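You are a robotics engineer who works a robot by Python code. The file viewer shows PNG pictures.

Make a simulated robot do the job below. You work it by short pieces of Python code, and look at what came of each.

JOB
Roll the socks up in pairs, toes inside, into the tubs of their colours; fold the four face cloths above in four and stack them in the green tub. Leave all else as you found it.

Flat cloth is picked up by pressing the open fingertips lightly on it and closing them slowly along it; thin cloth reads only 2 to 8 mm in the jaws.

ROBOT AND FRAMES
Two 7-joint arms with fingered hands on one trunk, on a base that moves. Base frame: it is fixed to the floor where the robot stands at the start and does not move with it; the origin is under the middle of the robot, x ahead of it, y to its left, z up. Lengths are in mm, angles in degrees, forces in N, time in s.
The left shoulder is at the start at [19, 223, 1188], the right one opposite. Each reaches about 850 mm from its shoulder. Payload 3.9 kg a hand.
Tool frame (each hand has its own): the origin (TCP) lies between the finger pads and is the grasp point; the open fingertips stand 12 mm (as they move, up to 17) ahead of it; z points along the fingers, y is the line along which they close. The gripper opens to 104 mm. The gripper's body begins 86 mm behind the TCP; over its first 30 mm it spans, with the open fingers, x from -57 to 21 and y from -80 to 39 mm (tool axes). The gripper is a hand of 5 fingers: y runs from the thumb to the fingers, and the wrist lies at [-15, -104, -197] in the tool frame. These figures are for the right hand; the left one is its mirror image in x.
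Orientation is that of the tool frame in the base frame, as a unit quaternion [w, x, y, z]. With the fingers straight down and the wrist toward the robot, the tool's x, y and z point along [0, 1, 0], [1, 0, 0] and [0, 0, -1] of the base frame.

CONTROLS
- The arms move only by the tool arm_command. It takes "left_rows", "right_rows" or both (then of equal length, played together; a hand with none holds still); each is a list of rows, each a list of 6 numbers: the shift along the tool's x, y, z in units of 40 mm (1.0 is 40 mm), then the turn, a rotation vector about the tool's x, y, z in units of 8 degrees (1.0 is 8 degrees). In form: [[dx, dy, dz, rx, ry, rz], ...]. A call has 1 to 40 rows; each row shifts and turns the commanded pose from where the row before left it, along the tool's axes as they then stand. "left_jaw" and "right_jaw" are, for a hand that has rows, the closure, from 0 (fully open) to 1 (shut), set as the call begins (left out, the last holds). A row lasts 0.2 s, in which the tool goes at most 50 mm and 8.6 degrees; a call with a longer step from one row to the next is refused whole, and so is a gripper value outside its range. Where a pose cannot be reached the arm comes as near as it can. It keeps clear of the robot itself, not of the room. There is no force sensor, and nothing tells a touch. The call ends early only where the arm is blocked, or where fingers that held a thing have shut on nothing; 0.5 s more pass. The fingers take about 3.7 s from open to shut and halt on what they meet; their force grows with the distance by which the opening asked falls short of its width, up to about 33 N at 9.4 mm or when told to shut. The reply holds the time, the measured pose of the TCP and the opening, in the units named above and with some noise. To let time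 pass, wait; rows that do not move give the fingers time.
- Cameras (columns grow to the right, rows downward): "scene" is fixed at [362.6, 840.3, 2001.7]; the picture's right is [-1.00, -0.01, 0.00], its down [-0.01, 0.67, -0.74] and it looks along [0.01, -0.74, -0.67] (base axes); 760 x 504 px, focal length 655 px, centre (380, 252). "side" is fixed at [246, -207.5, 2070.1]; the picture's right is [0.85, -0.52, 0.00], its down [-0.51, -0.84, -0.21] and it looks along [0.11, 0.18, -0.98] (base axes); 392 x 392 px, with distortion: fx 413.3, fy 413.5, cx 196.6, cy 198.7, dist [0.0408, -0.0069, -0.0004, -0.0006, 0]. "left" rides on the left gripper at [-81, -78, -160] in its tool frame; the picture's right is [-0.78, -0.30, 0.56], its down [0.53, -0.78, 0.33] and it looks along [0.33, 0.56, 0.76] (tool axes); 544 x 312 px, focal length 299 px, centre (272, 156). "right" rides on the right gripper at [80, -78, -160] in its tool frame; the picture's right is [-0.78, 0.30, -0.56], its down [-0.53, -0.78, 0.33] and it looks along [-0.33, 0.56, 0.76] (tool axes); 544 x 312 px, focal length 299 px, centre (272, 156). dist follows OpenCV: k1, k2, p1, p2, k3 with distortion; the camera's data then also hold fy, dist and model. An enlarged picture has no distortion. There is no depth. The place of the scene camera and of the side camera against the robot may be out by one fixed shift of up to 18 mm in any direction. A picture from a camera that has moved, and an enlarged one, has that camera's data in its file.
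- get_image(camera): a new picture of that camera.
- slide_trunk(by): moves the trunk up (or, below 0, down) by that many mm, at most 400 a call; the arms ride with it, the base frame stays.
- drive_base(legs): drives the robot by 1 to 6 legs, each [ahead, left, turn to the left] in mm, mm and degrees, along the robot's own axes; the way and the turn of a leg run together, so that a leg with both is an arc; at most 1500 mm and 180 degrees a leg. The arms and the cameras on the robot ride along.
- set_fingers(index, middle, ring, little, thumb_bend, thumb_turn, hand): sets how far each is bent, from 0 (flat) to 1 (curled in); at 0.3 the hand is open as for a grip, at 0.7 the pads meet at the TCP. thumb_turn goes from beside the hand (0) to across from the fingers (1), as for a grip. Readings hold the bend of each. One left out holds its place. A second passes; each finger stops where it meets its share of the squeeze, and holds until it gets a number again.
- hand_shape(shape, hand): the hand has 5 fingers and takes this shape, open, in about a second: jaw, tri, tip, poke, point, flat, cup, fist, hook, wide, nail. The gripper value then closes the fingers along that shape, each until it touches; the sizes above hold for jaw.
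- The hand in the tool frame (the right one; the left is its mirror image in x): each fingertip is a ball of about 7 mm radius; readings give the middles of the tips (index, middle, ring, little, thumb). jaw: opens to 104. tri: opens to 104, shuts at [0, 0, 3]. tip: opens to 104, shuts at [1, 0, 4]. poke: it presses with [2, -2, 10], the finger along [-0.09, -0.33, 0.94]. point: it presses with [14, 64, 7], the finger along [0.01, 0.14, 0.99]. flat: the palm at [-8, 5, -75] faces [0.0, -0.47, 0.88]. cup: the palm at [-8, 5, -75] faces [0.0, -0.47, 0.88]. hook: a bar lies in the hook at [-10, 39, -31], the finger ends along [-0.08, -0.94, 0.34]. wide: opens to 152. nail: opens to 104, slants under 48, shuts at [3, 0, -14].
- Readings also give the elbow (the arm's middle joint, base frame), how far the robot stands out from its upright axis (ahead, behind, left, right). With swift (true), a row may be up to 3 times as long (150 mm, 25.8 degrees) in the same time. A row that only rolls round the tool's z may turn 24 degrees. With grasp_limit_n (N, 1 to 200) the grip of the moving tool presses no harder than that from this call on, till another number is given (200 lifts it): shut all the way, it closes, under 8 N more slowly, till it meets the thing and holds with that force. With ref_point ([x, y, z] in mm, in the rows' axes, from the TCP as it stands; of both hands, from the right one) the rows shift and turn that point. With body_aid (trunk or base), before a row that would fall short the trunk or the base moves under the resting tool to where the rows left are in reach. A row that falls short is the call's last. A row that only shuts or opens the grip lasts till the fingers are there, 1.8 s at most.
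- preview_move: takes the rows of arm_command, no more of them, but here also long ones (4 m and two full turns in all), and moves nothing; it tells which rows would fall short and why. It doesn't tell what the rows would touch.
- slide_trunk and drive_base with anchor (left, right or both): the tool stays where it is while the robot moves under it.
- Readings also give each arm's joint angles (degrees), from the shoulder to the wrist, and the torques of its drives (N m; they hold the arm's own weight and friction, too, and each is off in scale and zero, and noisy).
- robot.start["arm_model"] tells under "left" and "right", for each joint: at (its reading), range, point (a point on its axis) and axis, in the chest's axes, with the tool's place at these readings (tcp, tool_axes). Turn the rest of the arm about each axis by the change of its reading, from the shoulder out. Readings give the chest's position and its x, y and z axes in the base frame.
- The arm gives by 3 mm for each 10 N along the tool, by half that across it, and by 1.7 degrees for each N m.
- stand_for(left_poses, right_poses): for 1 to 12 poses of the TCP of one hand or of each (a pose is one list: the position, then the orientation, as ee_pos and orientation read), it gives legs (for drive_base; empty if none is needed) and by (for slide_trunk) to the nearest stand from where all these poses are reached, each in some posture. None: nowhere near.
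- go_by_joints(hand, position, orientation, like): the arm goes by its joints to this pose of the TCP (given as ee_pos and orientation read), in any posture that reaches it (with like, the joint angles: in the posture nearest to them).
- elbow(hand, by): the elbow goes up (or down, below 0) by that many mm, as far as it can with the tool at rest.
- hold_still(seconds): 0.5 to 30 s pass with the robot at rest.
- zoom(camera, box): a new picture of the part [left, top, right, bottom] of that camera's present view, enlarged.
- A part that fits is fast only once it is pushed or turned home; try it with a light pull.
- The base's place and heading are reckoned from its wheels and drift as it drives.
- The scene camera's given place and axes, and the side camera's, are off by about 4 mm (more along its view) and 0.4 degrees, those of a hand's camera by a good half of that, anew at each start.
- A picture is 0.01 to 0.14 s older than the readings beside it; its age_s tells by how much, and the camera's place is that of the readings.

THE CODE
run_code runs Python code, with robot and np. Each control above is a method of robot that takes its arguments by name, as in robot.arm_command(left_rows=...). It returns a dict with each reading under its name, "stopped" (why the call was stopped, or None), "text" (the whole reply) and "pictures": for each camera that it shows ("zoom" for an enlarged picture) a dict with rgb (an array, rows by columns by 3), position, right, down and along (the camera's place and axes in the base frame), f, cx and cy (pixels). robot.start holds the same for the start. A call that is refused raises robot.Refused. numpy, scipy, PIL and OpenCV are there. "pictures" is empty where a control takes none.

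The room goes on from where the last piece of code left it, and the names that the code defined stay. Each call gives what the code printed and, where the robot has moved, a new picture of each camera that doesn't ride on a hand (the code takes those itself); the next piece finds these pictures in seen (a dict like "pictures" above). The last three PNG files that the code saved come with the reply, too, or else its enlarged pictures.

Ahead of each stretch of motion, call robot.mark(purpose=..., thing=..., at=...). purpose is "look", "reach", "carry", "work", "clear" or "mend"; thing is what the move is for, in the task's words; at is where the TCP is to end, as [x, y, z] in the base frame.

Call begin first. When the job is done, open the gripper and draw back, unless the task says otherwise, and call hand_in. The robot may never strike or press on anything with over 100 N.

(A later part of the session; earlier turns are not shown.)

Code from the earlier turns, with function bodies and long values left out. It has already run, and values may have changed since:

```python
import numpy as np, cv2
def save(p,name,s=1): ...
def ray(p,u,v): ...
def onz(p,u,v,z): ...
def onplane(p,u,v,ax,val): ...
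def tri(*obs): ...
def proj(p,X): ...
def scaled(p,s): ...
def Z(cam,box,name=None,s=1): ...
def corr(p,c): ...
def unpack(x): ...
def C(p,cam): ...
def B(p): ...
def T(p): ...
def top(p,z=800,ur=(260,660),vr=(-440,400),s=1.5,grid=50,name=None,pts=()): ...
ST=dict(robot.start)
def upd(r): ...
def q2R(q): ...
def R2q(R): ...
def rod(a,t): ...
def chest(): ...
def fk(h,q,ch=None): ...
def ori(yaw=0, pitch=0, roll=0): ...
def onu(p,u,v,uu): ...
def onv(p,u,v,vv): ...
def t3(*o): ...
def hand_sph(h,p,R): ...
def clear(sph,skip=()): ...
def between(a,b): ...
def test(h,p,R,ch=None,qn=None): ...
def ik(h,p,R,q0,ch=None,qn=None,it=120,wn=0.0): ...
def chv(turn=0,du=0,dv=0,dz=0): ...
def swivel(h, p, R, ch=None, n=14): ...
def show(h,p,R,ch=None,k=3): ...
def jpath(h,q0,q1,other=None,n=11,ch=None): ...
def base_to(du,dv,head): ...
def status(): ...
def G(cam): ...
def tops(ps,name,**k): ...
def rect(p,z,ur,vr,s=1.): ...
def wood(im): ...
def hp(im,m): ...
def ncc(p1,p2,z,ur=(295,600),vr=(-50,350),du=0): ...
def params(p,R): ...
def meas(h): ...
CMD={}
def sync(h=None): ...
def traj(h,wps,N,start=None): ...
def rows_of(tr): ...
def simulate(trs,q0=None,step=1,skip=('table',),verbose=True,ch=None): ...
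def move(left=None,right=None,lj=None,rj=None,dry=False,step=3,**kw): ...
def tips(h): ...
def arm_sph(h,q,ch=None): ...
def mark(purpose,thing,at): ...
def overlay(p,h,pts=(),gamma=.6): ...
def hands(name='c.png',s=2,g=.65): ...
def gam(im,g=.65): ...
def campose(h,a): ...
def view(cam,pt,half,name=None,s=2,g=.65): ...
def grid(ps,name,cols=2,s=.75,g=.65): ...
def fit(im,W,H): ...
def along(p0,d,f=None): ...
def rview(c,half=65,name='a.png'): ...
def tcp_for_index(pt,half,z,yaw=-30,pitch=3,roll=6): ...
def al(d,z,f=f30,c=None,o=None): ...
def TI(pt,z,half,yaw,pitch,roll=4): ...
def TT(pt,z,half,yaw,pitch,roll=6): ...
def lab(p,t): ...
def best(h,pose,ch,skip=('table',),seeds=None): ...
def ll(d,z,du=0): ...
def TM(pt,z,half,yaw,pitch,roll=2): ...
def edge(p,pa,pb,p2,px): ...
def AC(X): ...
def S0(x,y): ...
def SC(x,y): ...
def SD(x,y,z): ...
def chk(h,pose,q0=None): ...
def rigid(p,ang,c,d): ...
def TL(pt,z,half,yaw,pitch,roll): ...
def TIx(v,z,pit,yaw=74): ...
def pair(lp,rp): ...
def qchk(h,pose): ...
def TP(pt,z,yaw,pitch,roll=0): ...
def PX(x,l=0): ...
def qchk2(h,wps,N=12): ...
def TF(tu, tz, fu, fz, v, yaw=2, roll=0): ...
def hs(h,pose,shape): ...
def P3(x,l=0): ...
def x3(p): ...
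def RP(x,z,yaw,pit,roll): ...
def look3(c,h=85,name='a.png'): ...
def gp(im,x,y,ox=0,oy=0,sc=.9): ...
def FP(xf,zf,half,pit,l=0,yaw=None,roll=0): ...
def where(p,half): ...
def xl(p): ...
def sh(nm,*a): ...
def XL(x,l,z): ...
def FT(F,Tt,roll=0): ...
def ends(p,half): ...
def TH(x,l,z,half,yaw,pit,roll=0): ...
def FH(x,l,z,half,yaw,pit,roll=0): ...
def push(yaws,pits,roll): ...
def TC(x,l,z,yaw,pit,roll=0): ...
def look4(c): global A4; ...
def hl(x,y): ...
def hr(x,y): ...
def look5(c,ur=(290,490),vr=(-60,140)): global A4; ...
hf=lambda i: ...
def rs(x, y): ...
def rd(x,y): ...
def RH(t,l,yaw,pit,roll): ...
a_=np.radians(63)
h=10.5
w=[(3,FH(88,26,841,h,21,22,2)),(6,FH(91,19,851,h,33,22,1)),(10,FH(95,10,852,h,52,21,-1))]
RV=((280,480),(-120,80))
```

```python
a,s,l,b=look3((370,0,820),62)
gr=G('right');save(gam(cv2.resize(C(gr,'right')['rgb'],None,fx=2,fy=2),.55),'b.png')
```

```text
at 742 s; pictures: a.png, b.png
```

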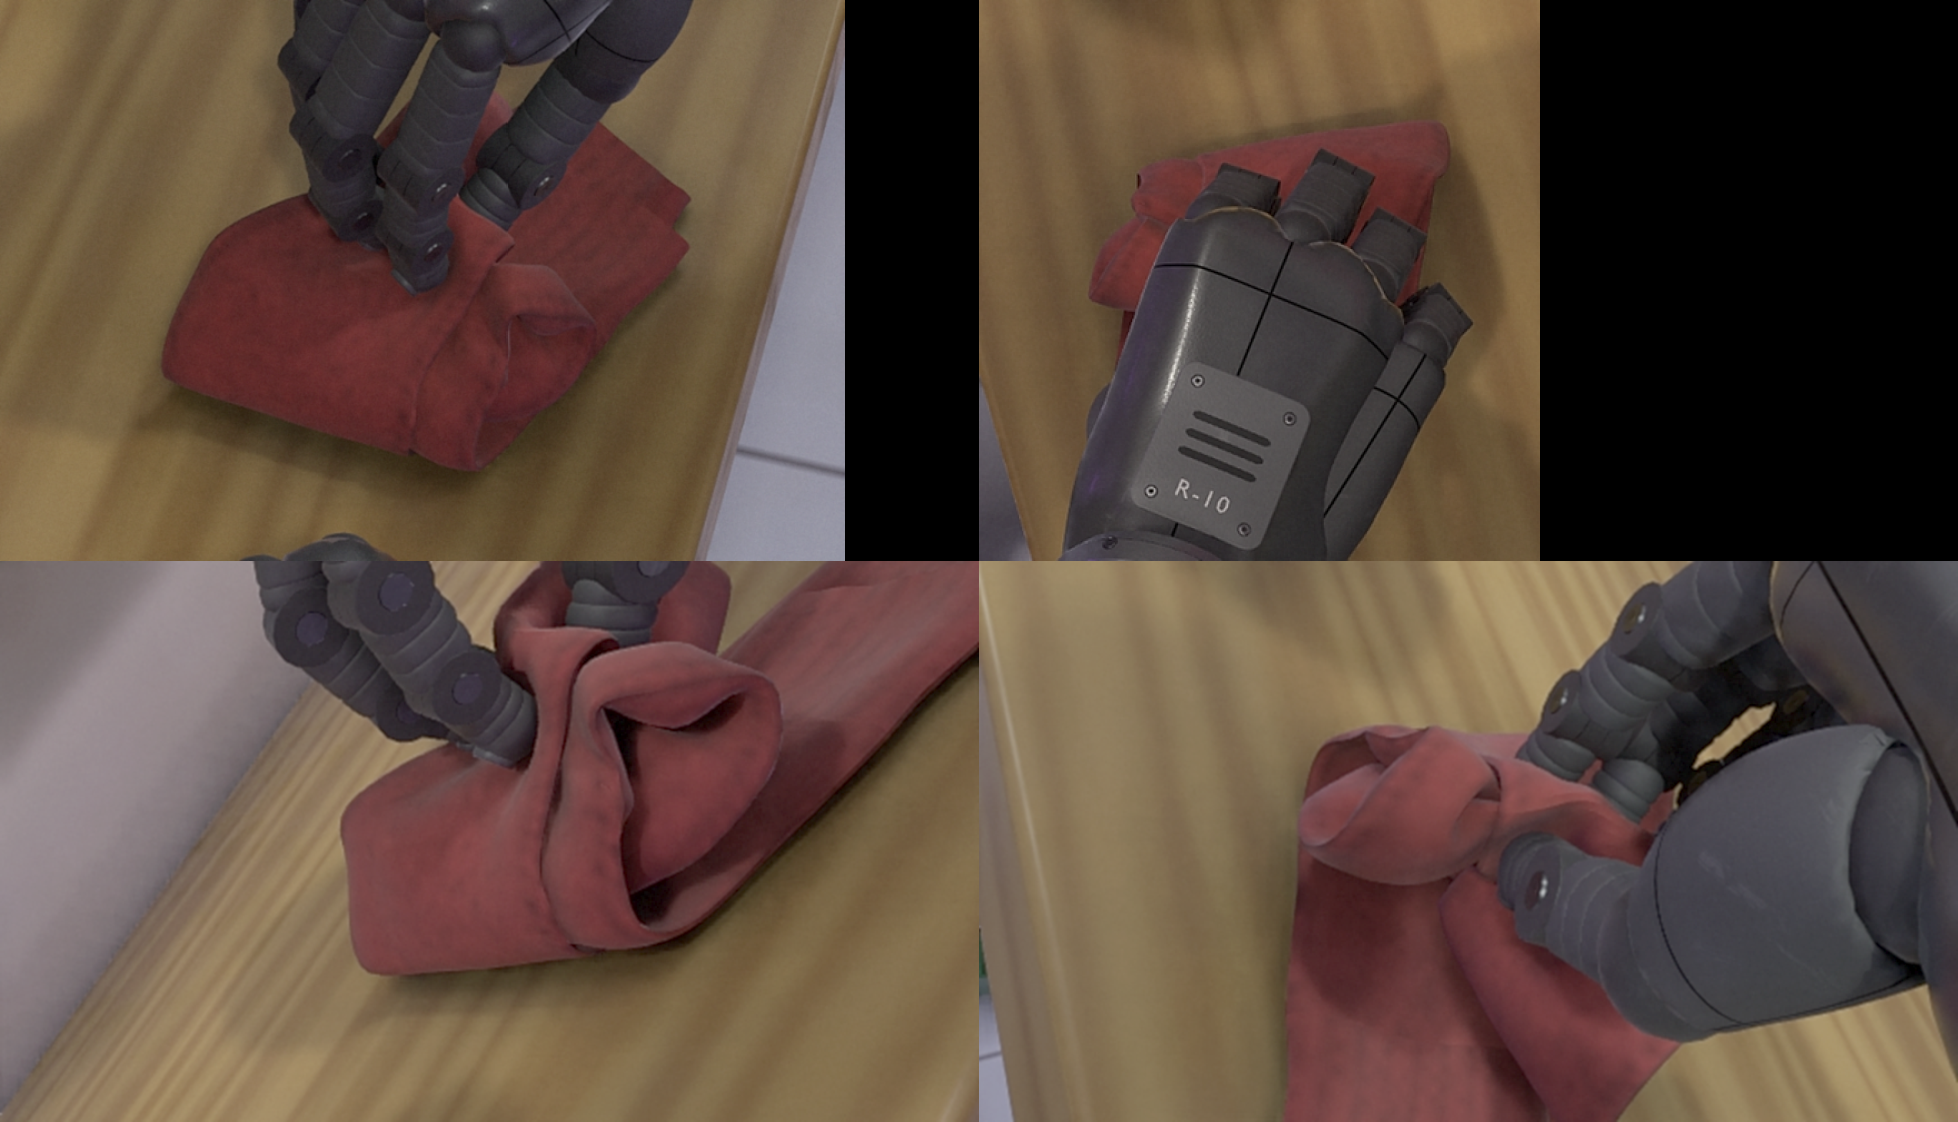

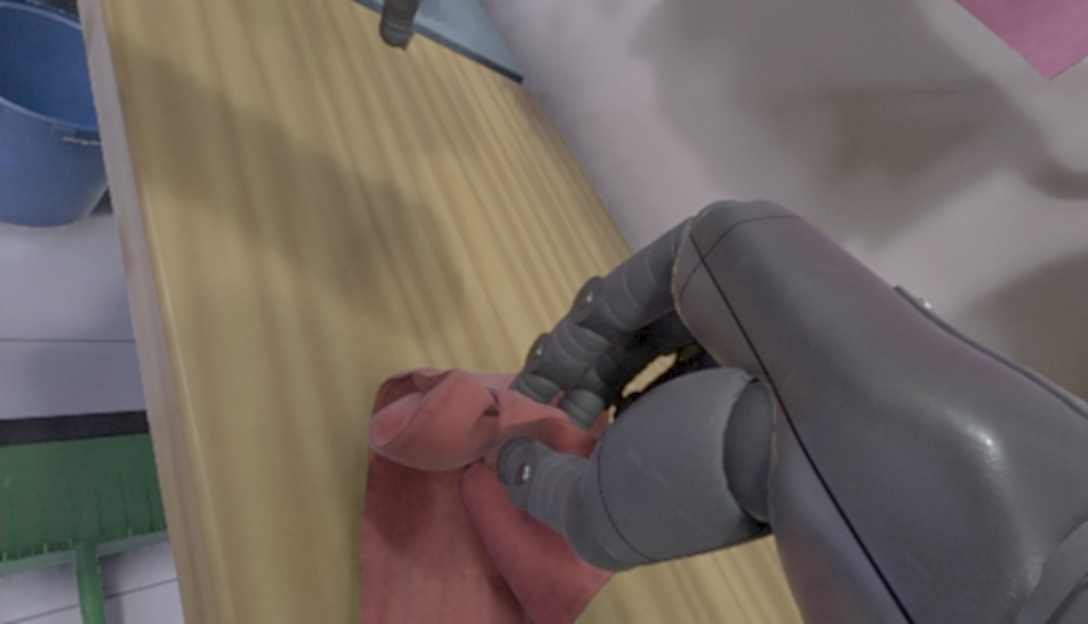

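```python
w=[(4,FH(108,10,842,h,56,18,-1)),(8,FH(116,11,830,h,59,15,-2))]
for k,p in w:print(np.round(p,1),ends(p,h))
tr=move(right=w,dry=True,step=4)
mark('work','red socks',w[-1][1])
r=move(right=w)
RV=((280,480),(-110,90))
look5((380,22,820),ur=RV[0],vr=RV[1])
```

```text
[377.9  13.7 841.9  56.   18.   -1. ] [array([108.,  10., 842.]), array([ 88.,  12., 836.])]
[381.1  21.  830.5  59.   15.   -2. ] [array([116.,  11., 830.]), array([ 96.,  12., 825.])]
max step 5.3 1.6
 0 r [  81   62 -117  120   -4  -13   75] e0 [(118, 'lowcloth', 'lit'), (132, 'shelf', 'palm')] | (111, 'fm', 'fm')
 4 r [  87   56 -124  116    1  -10   73] e0 [(115, 'lowcloth', 'kn'), (123, 'shelf', 'wrist')] | (100, 'fm', 'fm')
 8 r [  91   51 -128  114    3  -10   73] e0 [(115, 'shelf', 'wrist'), (119, 'lowcloth', 'kn')] | (96, 'fm', 'fm')
every row is in reach
right fingertips at the last pose, as now bent (base frame): [[375.0, -69.0, 829.0], [387.0, -82.0, 829.0], [393.0, -97.0, 832.0], [403.0, -110.0, 845.0], [364.0, -87.0, 826.0]]
right at [379.9  20.8 830.2  59.2  15.1  -2.1] off [-1.2 -0.2 -0.3  0.2  0.1 -0.1] gap 7.0 elb [ 201. -335. 1172.]
at 745 s; pictures: scene, side, a.png
```

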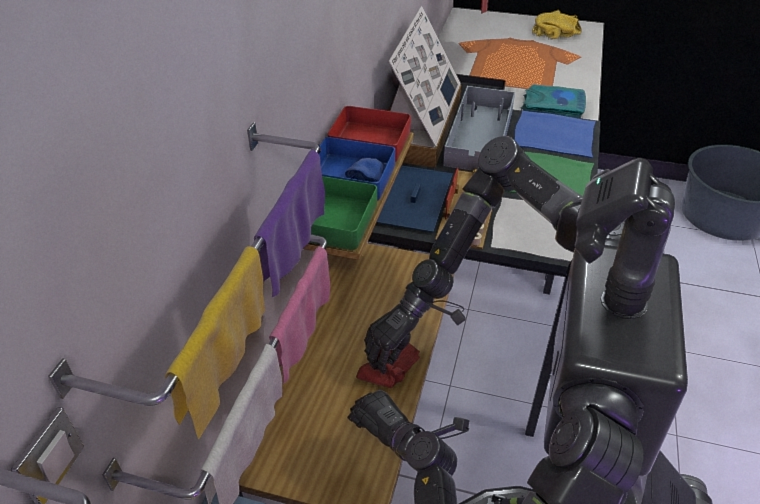

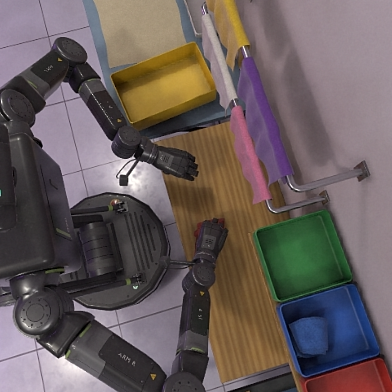

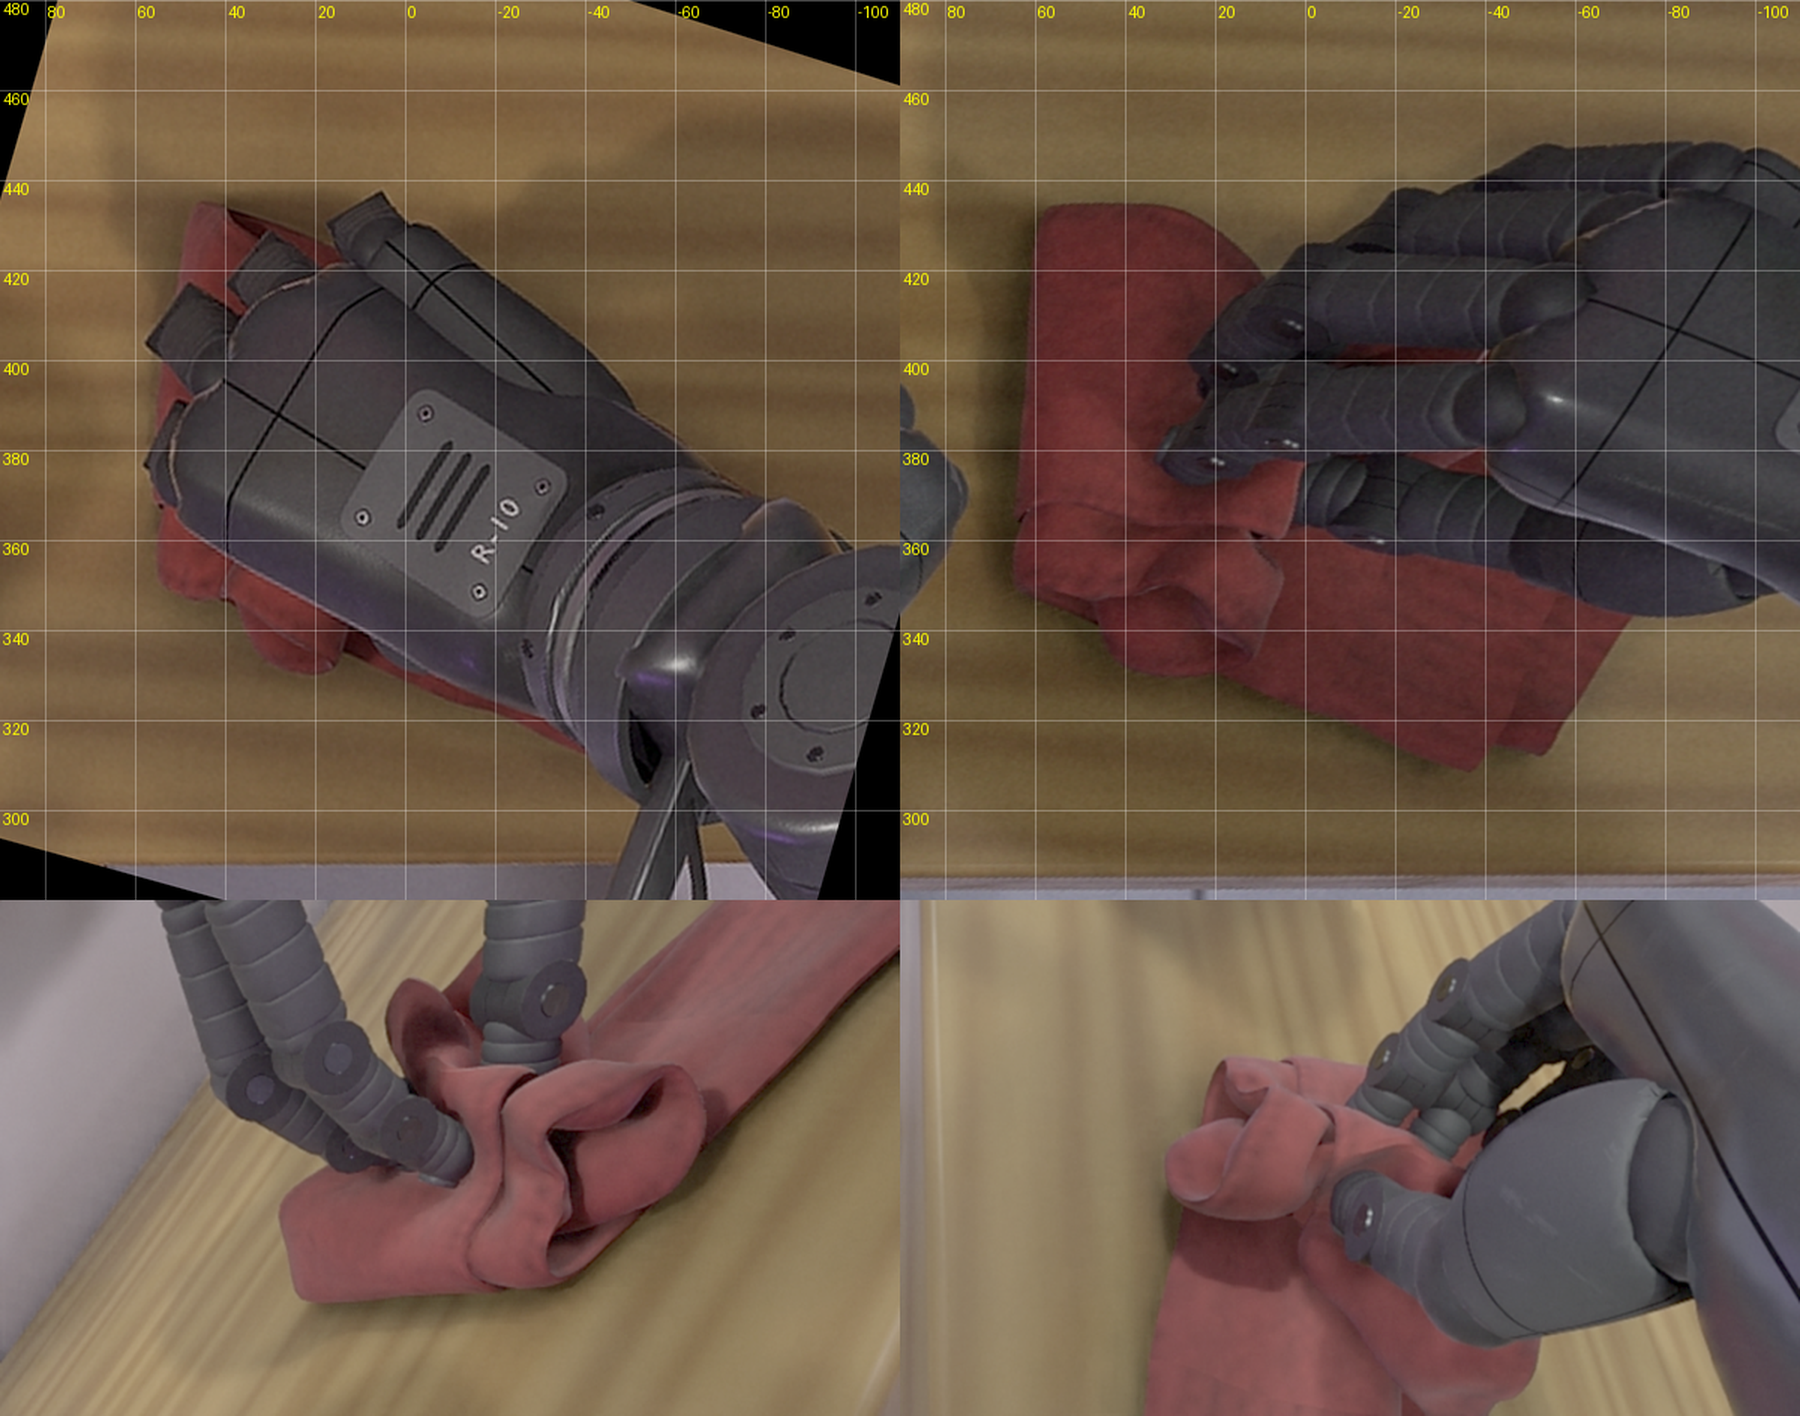

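```python
l=view('left',(355,42,818),30);s=view('side',(415,20,815),45,s=1);a=view('scene',(375,30,820),55,s=1);b=view('right',(385,-10,815),55)
grid([a,s,l,b],'a.png',cols=2,s=.9,g=.5)
```

```text
at 745 s; pictures: a.png
```

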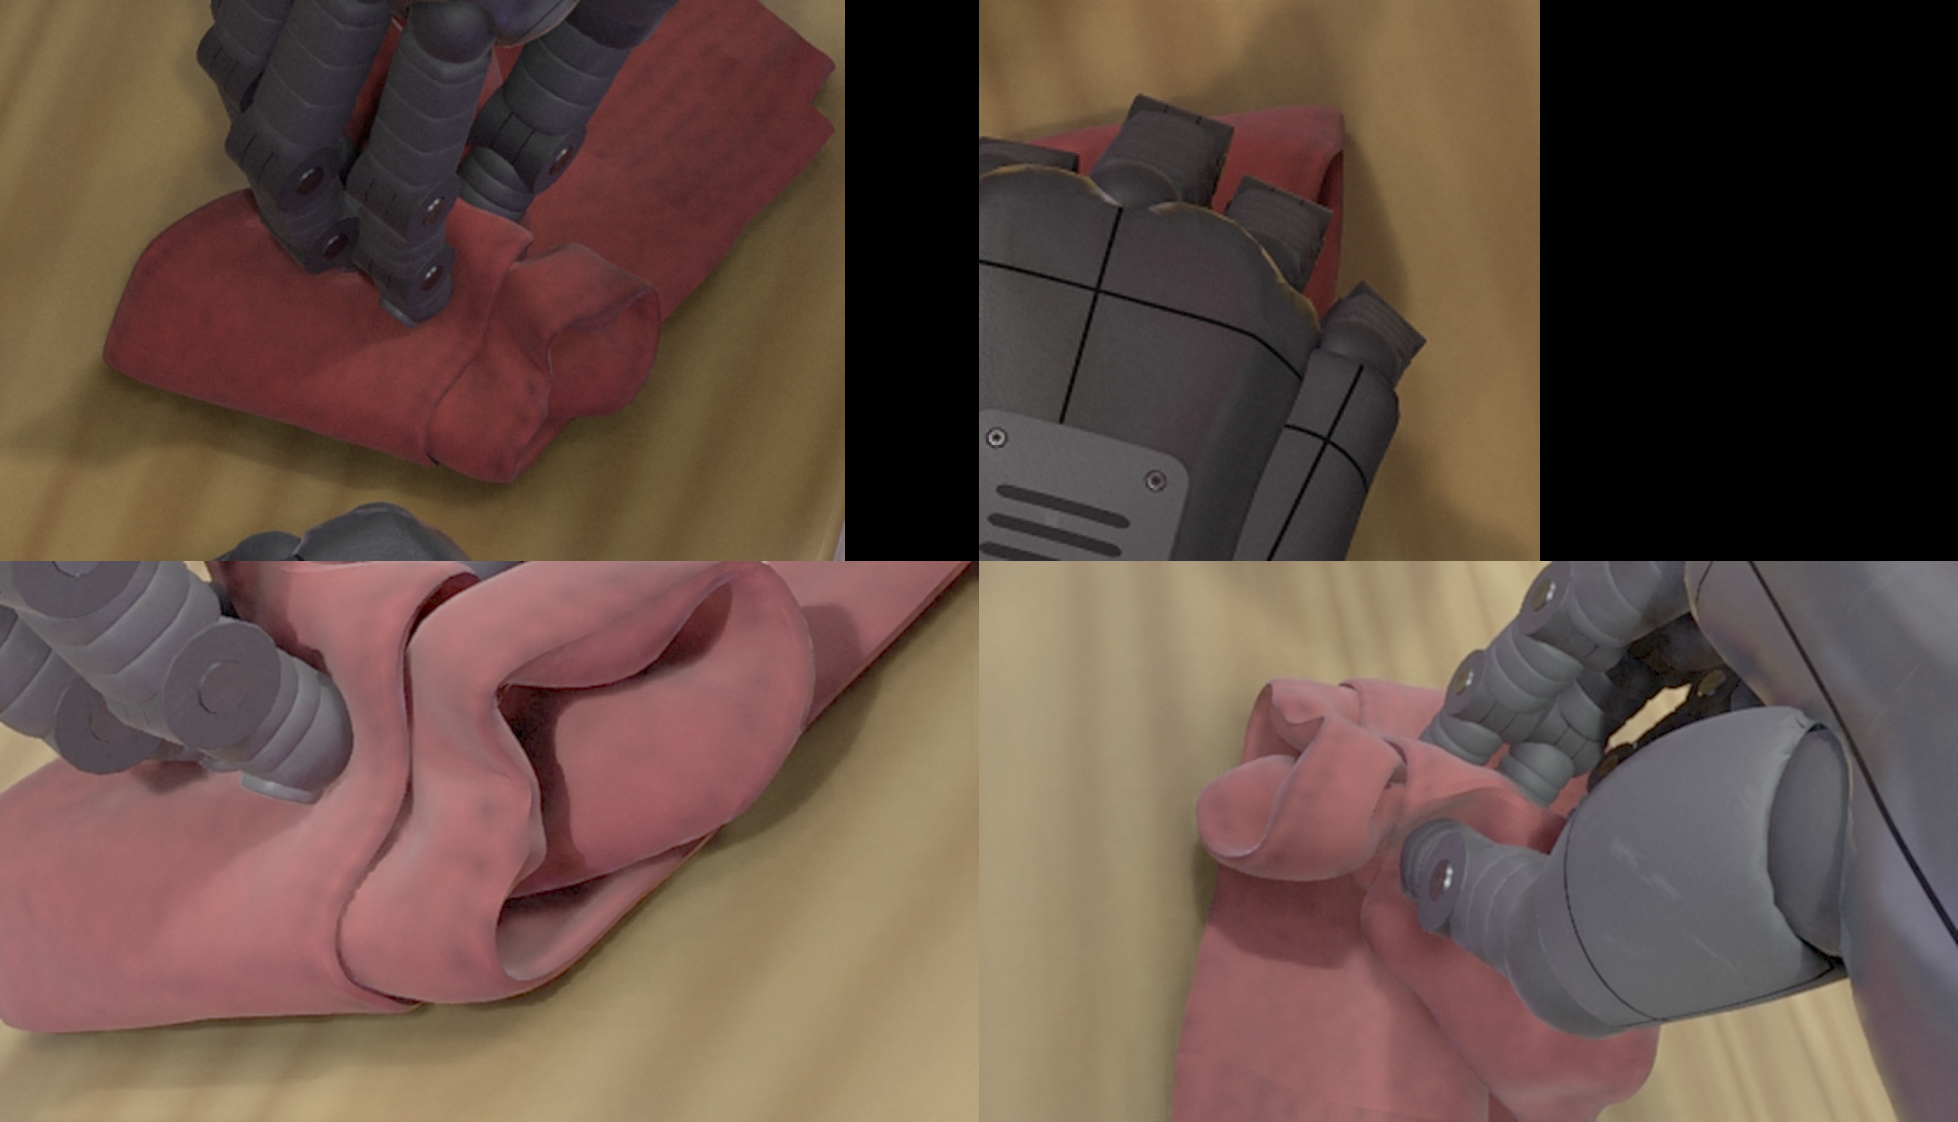

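```python
w=[(2,FH(116,11,827,13,59,12,-2)),(8,FH(116,11,826,28,61,-6,-3))]
for (k,p),h in zip(w,(13,28)):print(np.round(p,1),ends(p,h))
tr=move(right=w,dry=True,step=4)
```

```text
[379.9  18.9 827.5  59.   12.   -2. ] [array([116.,  11., 827.]), array([ 91.,  13., 822.])]
[373.4   6.4 832.2  61.   -6.   -3. ] [array([116.,  11., 826.]), array([ 60.,  13., 832.])]
max step 3.4 4.1
 0 r [  91   52 -128  114    4  -10   72] e0 [(115, 'shelf', 'wrist'), (119, 'lowcloth', 'kn')] | (96, 'fm', 'fm')
 4 r [ 104   42 -142  114   14  -11   73] e0 [(95, 'shelf', 'wrist'), (109, 'tubs', 'wrist')] | (100, 'fm', 'fm')
 8 r [ 110   34 -145  113   56  -16   39] e0 [(71, 'shelf', 'wrist'), (83, 'tubs', 'wrist')] | (100, 'fm', 'kn')
every row is in reach
right fingertips at the last pose, as now bent (base frame): [[362.0, -82.0, 827.0], [375.0, -94.0, 828.0], [383.0, -108.0, 833.0], [396.0, -117.0, 846.0], [352.0, -100.0, 831.0]]
at 745 s; pictures: scene, side
```

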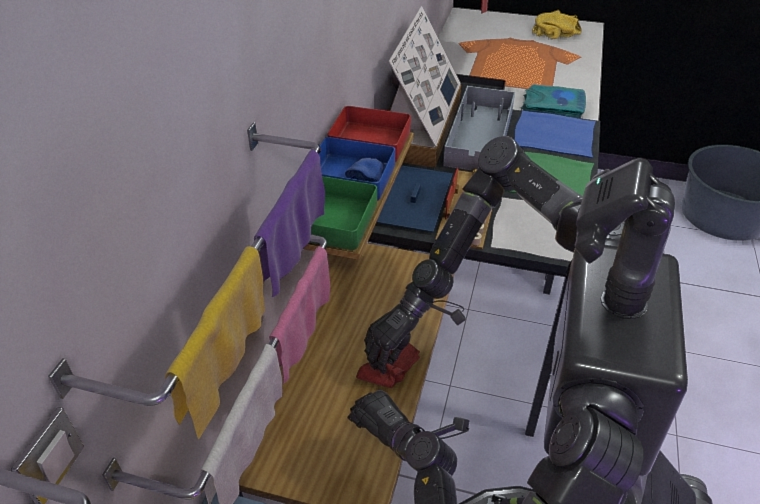

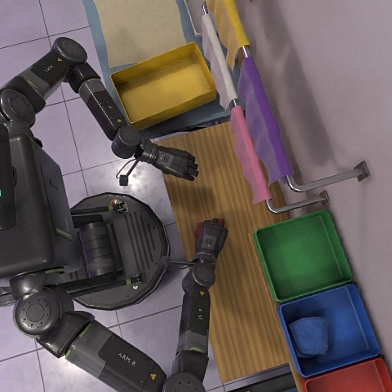

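```python
w=[(2,FH(116,11,827,13,58,12,-1)),(8,FH(116,11,826,28,57,-3,-1))]
mark('work','red socks',w[-1][1])
r=move(right=w,rj=0.6)
print(status())
look5((375,15,820),ur=RV[0],vr=RV[1])
```

```text
right at [370.4   6.8 829.7  57.   -3.   -1.2] off [-1.2 -0.3 -1.1 -0.   0.  -0.2] gap 40.1 elb [ 253. -266. 1259.]
left tcp [372.7 185.5 870. ] gap 0.0 q [ 32  48 -70 127 -14 -43  56] elb [113. 588. 992.] [(50, 'tray', 'fore'), (61, 'table', 'thm'), (106, 'lowcloth', 'lit')]
right tcp [370.4   6.8 829.7] gap 40.1 q [ 109   35 -147  114   38  -14   60] elb [ 253. -266. 1259.] [(52, 'table', 'fm'), (81, 'shelf', 'wrist'), (94, 'tubs', 'wrist')]
t 746.7 base [-31.2 136.5] -15.6 chest z 1191.8 stopped None
None
at 747 s; pictures: scene, side, a.png
```

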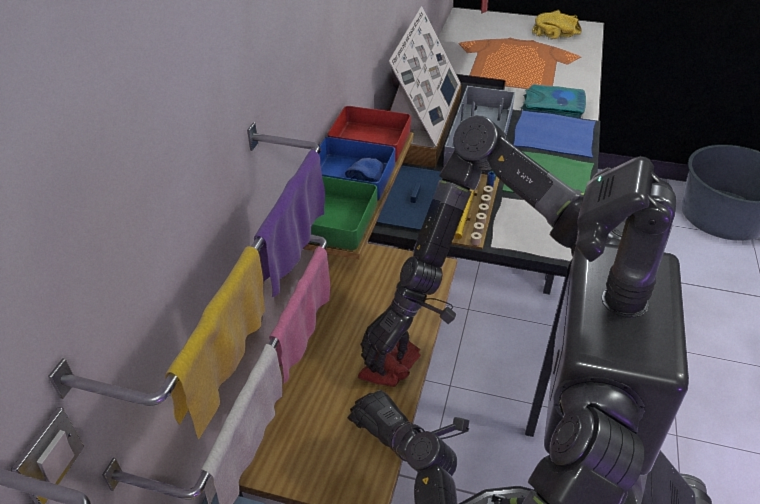

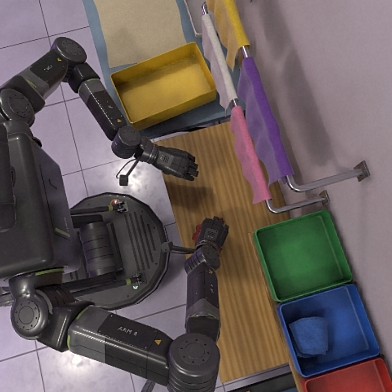

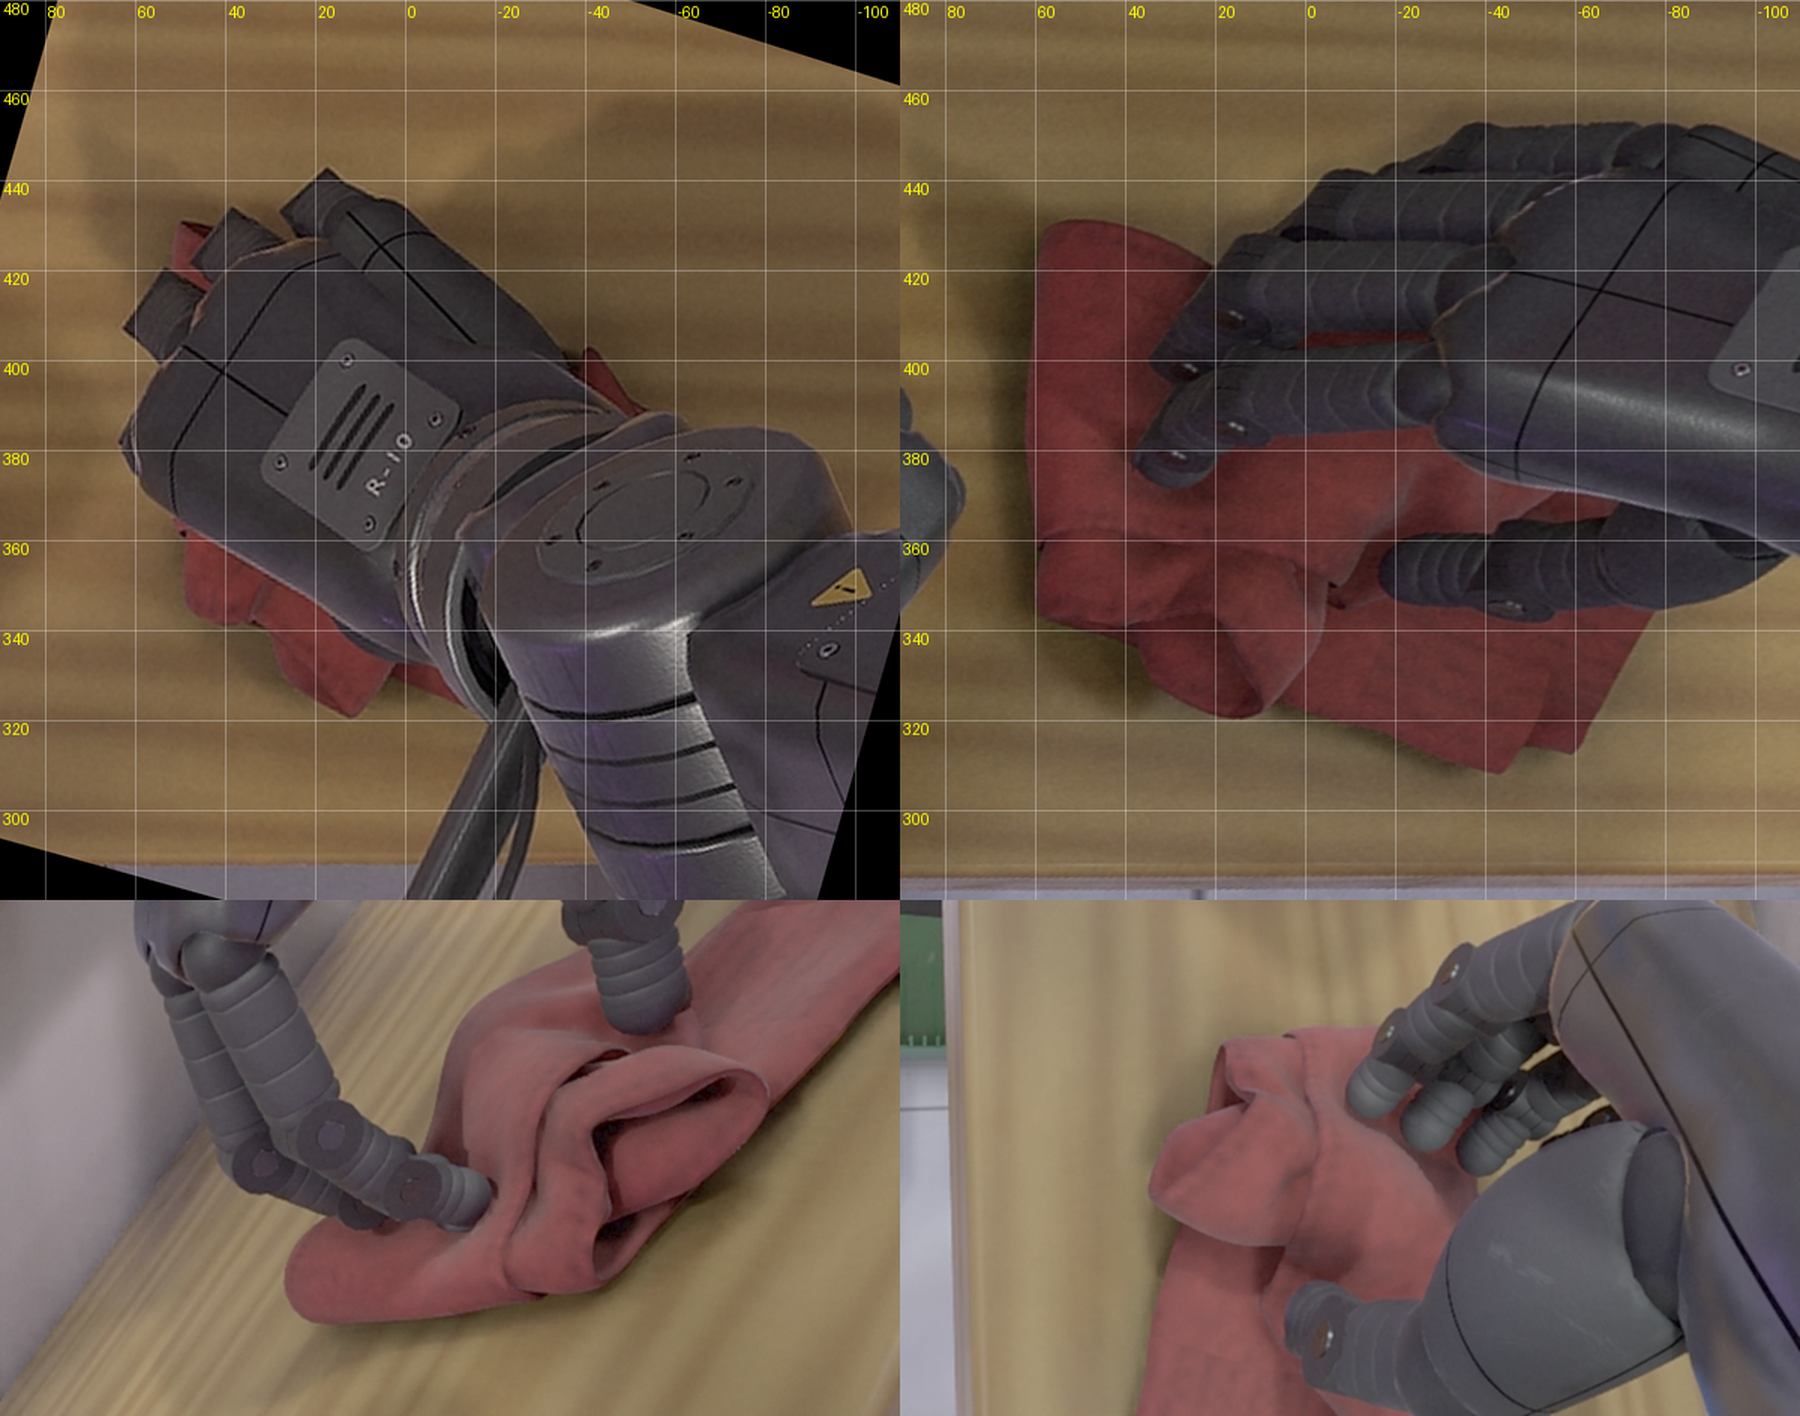

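```python
h=27
w=[(3,FH(117,11,851,h,57,-1,-1)),(6,FH(140,10,858,h,62,3,-2)),(9,FH(163,10,850,h,68,0,-3))]
for k,p in w:print(np.round(p,1),ends(p,h))
tr=move(right=w,dry=True,step=3)
```

```text
[372.6   8.7 854.8  57.   -1.   -1. ] [array([117.,  11., 851.]), array([ 63.,  17., 852.])]
[385.8  27.4 859.9  62.    3.   -2. ] [array([140.,  10., 858.]), array([ 86.,  11., 855.])]
[398.8  46.8 853.3  68.    0.   -3. ] [array([163.,  10., 850.]), array([109.,   5., 850.])]
max step 11.0 2.9
 0 r [ 108   36 -145  114   43  -14   54] e0 [(80, 'shelf', 'wrist'), (92, 'tubs', 'wrist')] | (103, 'fm', 'kn')
 3 r [ 112   38 -145  116   45  -14   52] e0 [(77, 'shelf', 'wrist'), (87, 'tubs', 'wrist')] | (94, 'fm', 'fm')
 6 r [ 110   37 -143  113   43   -9   50] e0 [(66, 'shelf', 'wrist'), (76, 'tubs', 'wrist')] | (75, 'fm', 'fm')
 9 r [ 111   29 -145  108   74   -6   20] e0 [(42, 'shelf', 'wrist'), (54, 'tubs', 'wrist')] | (60, 'fm', 'fm')
every row is in reach
right fingertips at the last pose, as now bent (base frame): [[408.0, -34.0, 849.0], [422.0, -45.0, 850.0], [435.0, -55.0, 854.0], [447.0, -61.0, 868.0], [379.0, -83.0, 850.0]]
at 747 s; pictures: scene, side
```

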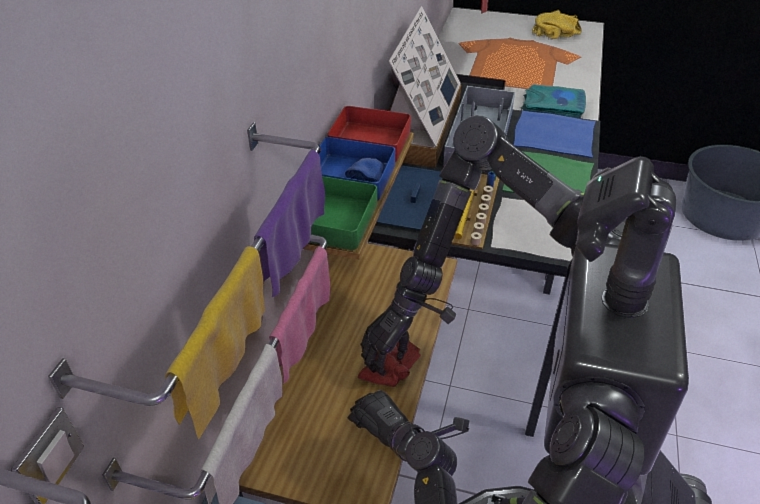

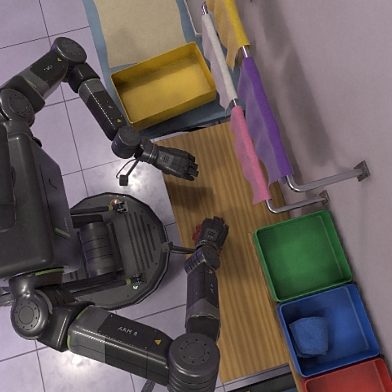

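```python
seq=[(3,FH(117,11,851,27,57,-1,-1)),(6,FH(140,10,858,27,62,3,-2)),(9,FH(163,10,850,27,68,0,-3)),(14,FH(163,10,810,27,68,-10,-3)),(22,TH(109,5,820,11,68,5,-3)),(30,TC(100,5,895,66,15,0)),(36,TC(40,5,880,64,28,0)),(42,TC(0,5,828,63,28,0))]
tr={'right':traj('right',seq,42)}
simulate(tr,step=3)
p=CMD['right']
for q in swivel('right',p[:3],ori(*p[3:])): print(q.round(),T(fk('right',q,None)[2][3]).round())
```

```text
0 r [ 108   36 -145  114   43  -14   54] e0 [(80, 'shelf', 'wrist'), (92, 'tubs', 'wrist')] | (103, 'fm', 'kn')
 3 r [ 112   38 -145  116   45  -14   52] e0 [(77, 'shelf', 'wrist'), (87, 'tubs', 'wrist')] | (94, 'fm', 'fm')
 6 r [ 110   37 -143  113   43   -9   50] e0 [(66, 'shelf', 'wrist'), (76, 'tubs', 'wrist')] | (75, 'fm', 'fm')
 9 r [ 111   29 -145  108   74   -6   20] e0 [(42, 'shelf', 'wrist'), (54, 'tubs', 'wrist')] | (60, 'fm', 'fm')
12 r [ 109   23 -145  104   84  -11   13] e0 [(39, 'shelf', 'wrist'), (53, 'tubs', 'fore')] | (61, 'fm', 'kn')
15 r [ 108   21 -145  102   86  -13   12] e0 [(42, 'shelf', 'wrist'), (52, 'tubs', 'fore')] | (64, 'fm', 'kn')
18 r [ 105   28 -143  104   74  -10   18] e0 [(50, 'shelf', 'wrist'), (64, 'tubs', 'fore')] | (72, 'fm', 'kn')
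21 r [ 101   37 -138  107   65   -7   19] e0 [(66, 'shelf', 'wrist'), (81, 'tubs', 'fore')] | (84, 'fm', 'kn')
24 r [ 102   41 -139  109   64   -3   18] e0 [(69, 'shelf', 'wrist'), (84, 'tubs', 'wrist')] | (83, 'fm', 'fm')
27 r [ 111   42 -145  112   43    3   42] e0 [(62, 'shelf', 'wrist'), (73, 'tubs', 'wrist')] | (80, 'fm', 'fm')
30 r [ 112   47 -144  114   30    5   55] e0 [(66, 'shelf', 'flange'), (68, 'lowcloth', 'kn')] | (93, 'fm', 'fm')
33 r [ 104   59 -138  115   26   10   48] e0 [(88, 'lowcloth', 'lit'), (92, 'shelf', 'palm')] | (122, 'fm', 'fm')
36 r [  97   68 -134  114   25   17   42] e0 [(115, 'lowcloth', 'lit'), (116, 'shelf', 'palm')] | (156, 'fm', 'fm')
39 r [  91   70 -133  111   25   20   37] e0 [(147, 'shelf', 'palm'), (151, 'lowcloth', 'lit')] | (181, 'fm', 'fm')
42 r [  85   71 -131  108   27   23   33] e0 [(170, 'shelf', 'palm'), (176, 'lowcloth', 'lit')] | (198, 'fm', 'fm')
[ 16.  16. -14. 114.  40. -92. -29.] [  81. -173.  889.]
[ 18.  24. -21. 114.  45. -86. -23.] [  90. -214.  908.]
[ 21.  29. -26. 114.  48. -82. -19.] [  98. -239.  923.]
[ 22.  31. -28. 114.  49. -80. -18.] [ 100. -245.  928.]
[ 31.  42. -44. 114.  55. -69.  -8.] [ 125. -294.  979.]
[ 37.  45. -52. 114.  57. -64.  -5.] [ 136. -308. 1002.]
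[ 41.  47. -57. 114.  58. -61.  -3.] [ 143. -316. 1017.]
[ 48.  50. -67. 114.  60. -56.   1.] [ 155. -325. 1043.]
[ 57.  52. -78. 114.  61. -50.   5.] [ 169. -332. 1073.]
[ 60.  52. -82. 114.  61. -49.   6.] [ 173. -333. 1081.]
[  79.   51. -105.  114.   62.  -38.   15.] [ 199. -330. 1138.]
[  84.   50. -112.  114.   62.  -34.   18.] [ 207. -326. 1157.]
at 747 s; pictures: none, as the robot has not moved
```

```python
simulate(tr,q0={'right':[57,52,-78,114,61,-50,5]},step=3)
```

```text
0 r [ 57  52 -78 114  61 -50   5] e0 [(80, 'shelf', 'wrist'), (92, 'tubs', 'wrist')] | (103, 'fm', 'kn')
 3 r [ 59  53 -77 116  63 -51   5] e0 [(77, 'shelf', 'wrist'), (87, 'tubs', 'wrist')] | (94, 'fm', 'fm')
 6 r [ 59  51 -76 113  66 -47  -2] e0 [(66, 'shelf', 'wrist'), (76, 'tubs', 'wrist')] | (75, 'fm', 'fm')
 9 r [ 62  45 -78 108  70 -50  -9] e0 [(42, 'shelf', 'wrist'), (54, 'tubs', 'wrist')] | (60, 'fm', 'fm')
12 r [ 63  41 -81 104  68 -55  -7] e0 [(39, 'shelf', 'wrist'), (54, 'tubs', 'wrist')] | (61, 'fm', 'kn')
15 r [ 63  39 -82 102  67 -57  -7] e0 [(42, 'shelf', 'wrist'), (59, 'tubs', 'wrist')] | (64, 'fm', 'kn')
18 r [ 61  43 -81 104  68 -51  -9] e0 [(50, 'shelf', 'wrist'), (66, 'tubs', 'wrist')] | (72, 'fm', 'kn')
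21 r [ 57  48 -79 107  71 -42 -14] e0 [(66, 'shelf', 'wrist'), (82, 'bracket', 'wrist')] | (84, 'fm', 'kn')
24 r [ 56  52 -77 109  75 -38 -18] e0 [(69, 'shelf', 'wrist'), (84, 'tubs', 'wrist')] | (83, 'fm', 'fm')
27 r [ 58  56 -75 112  82 -38 -20] e0 [(61, 'shelf', 'wrist'), (73, 'tubs', 'wrist')] | (80, 'fm', 'fm')
30 r [ 57  59 -73 114  88 -35 -24] e0 [(66, 'shelf', 'flange'), (68, 'lowcloth', 'kn')] | (93, 'fm', 'fm')
33 r [ 48  66 -69 115 104 -26 -43] e0 [(88, 'lowcloth', 'lit'), (92, 'shelf', 'palm')] | (122, 'fm', 'fm')
36 r [ 34  71 -59 114 126 -23 -70] e0 [(115, 'lowcloth', 'lit'), (116, 'shelf', 'palm')] | (156, 'fm', 'fm')
39 r [ 25  72 -54 111 136 -24 -83] e0 [(147, 'shelf', 'palm'), (151, 'lowcloth', 'lit')] | (181, 'fm', 'fm')
42 r [ 19  71 -51 108 140 -26 -91] e0 [(170, 'shelf', 'palm'), (176, 'lowcloth', 'lit')] | (198, 'fm', 'fm')
at 747 s; pictures: none, as the robot has not moved
```

```python
w=[(3,FH(117,11,852,h,57,0,-1)),(6,FH(140,10,860,h,61,3,-1)),(9,FH(163,10,853,h,66,1,-2))]
mark('reach','red socks',w[-1][1])
r=move(right=w)
print(status())
look5((385,25,820),ur=RV[0],vr=RV[1])
```

```text
right at [397.   46.2 855.6  65.9   0.9  -2.1] off [-1.  -0.9 -0.2 -0.1 -0.1 -0.1] gap 40.1 elb [ 267. -232. 1281.]
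left tcp [373.1 185.9 870.3] gap 0.0 q [ 32  48 -70 128 -13 -43  56] elb [114. 588. 991.] [(50, 'tray', 'fore'), (61, 'table', 'thm'), (105, 'lowcloth', 'lit')]
right tcp [397.   46.2 855.6] gap 40.1 q [ 113   28 -147  109   51   -4   46] elb [ 267. -232. 1281.] [(45, 'shelf', 'wrist'), (56, 'tubs', 'wrist'), (69, 'bracket', 'wrist')]
t 749.7 base [-31.3 136.6] -15.6 chest z 1189.3 stopped None
None
at 750 s; pictures: scene, side, a.png
```

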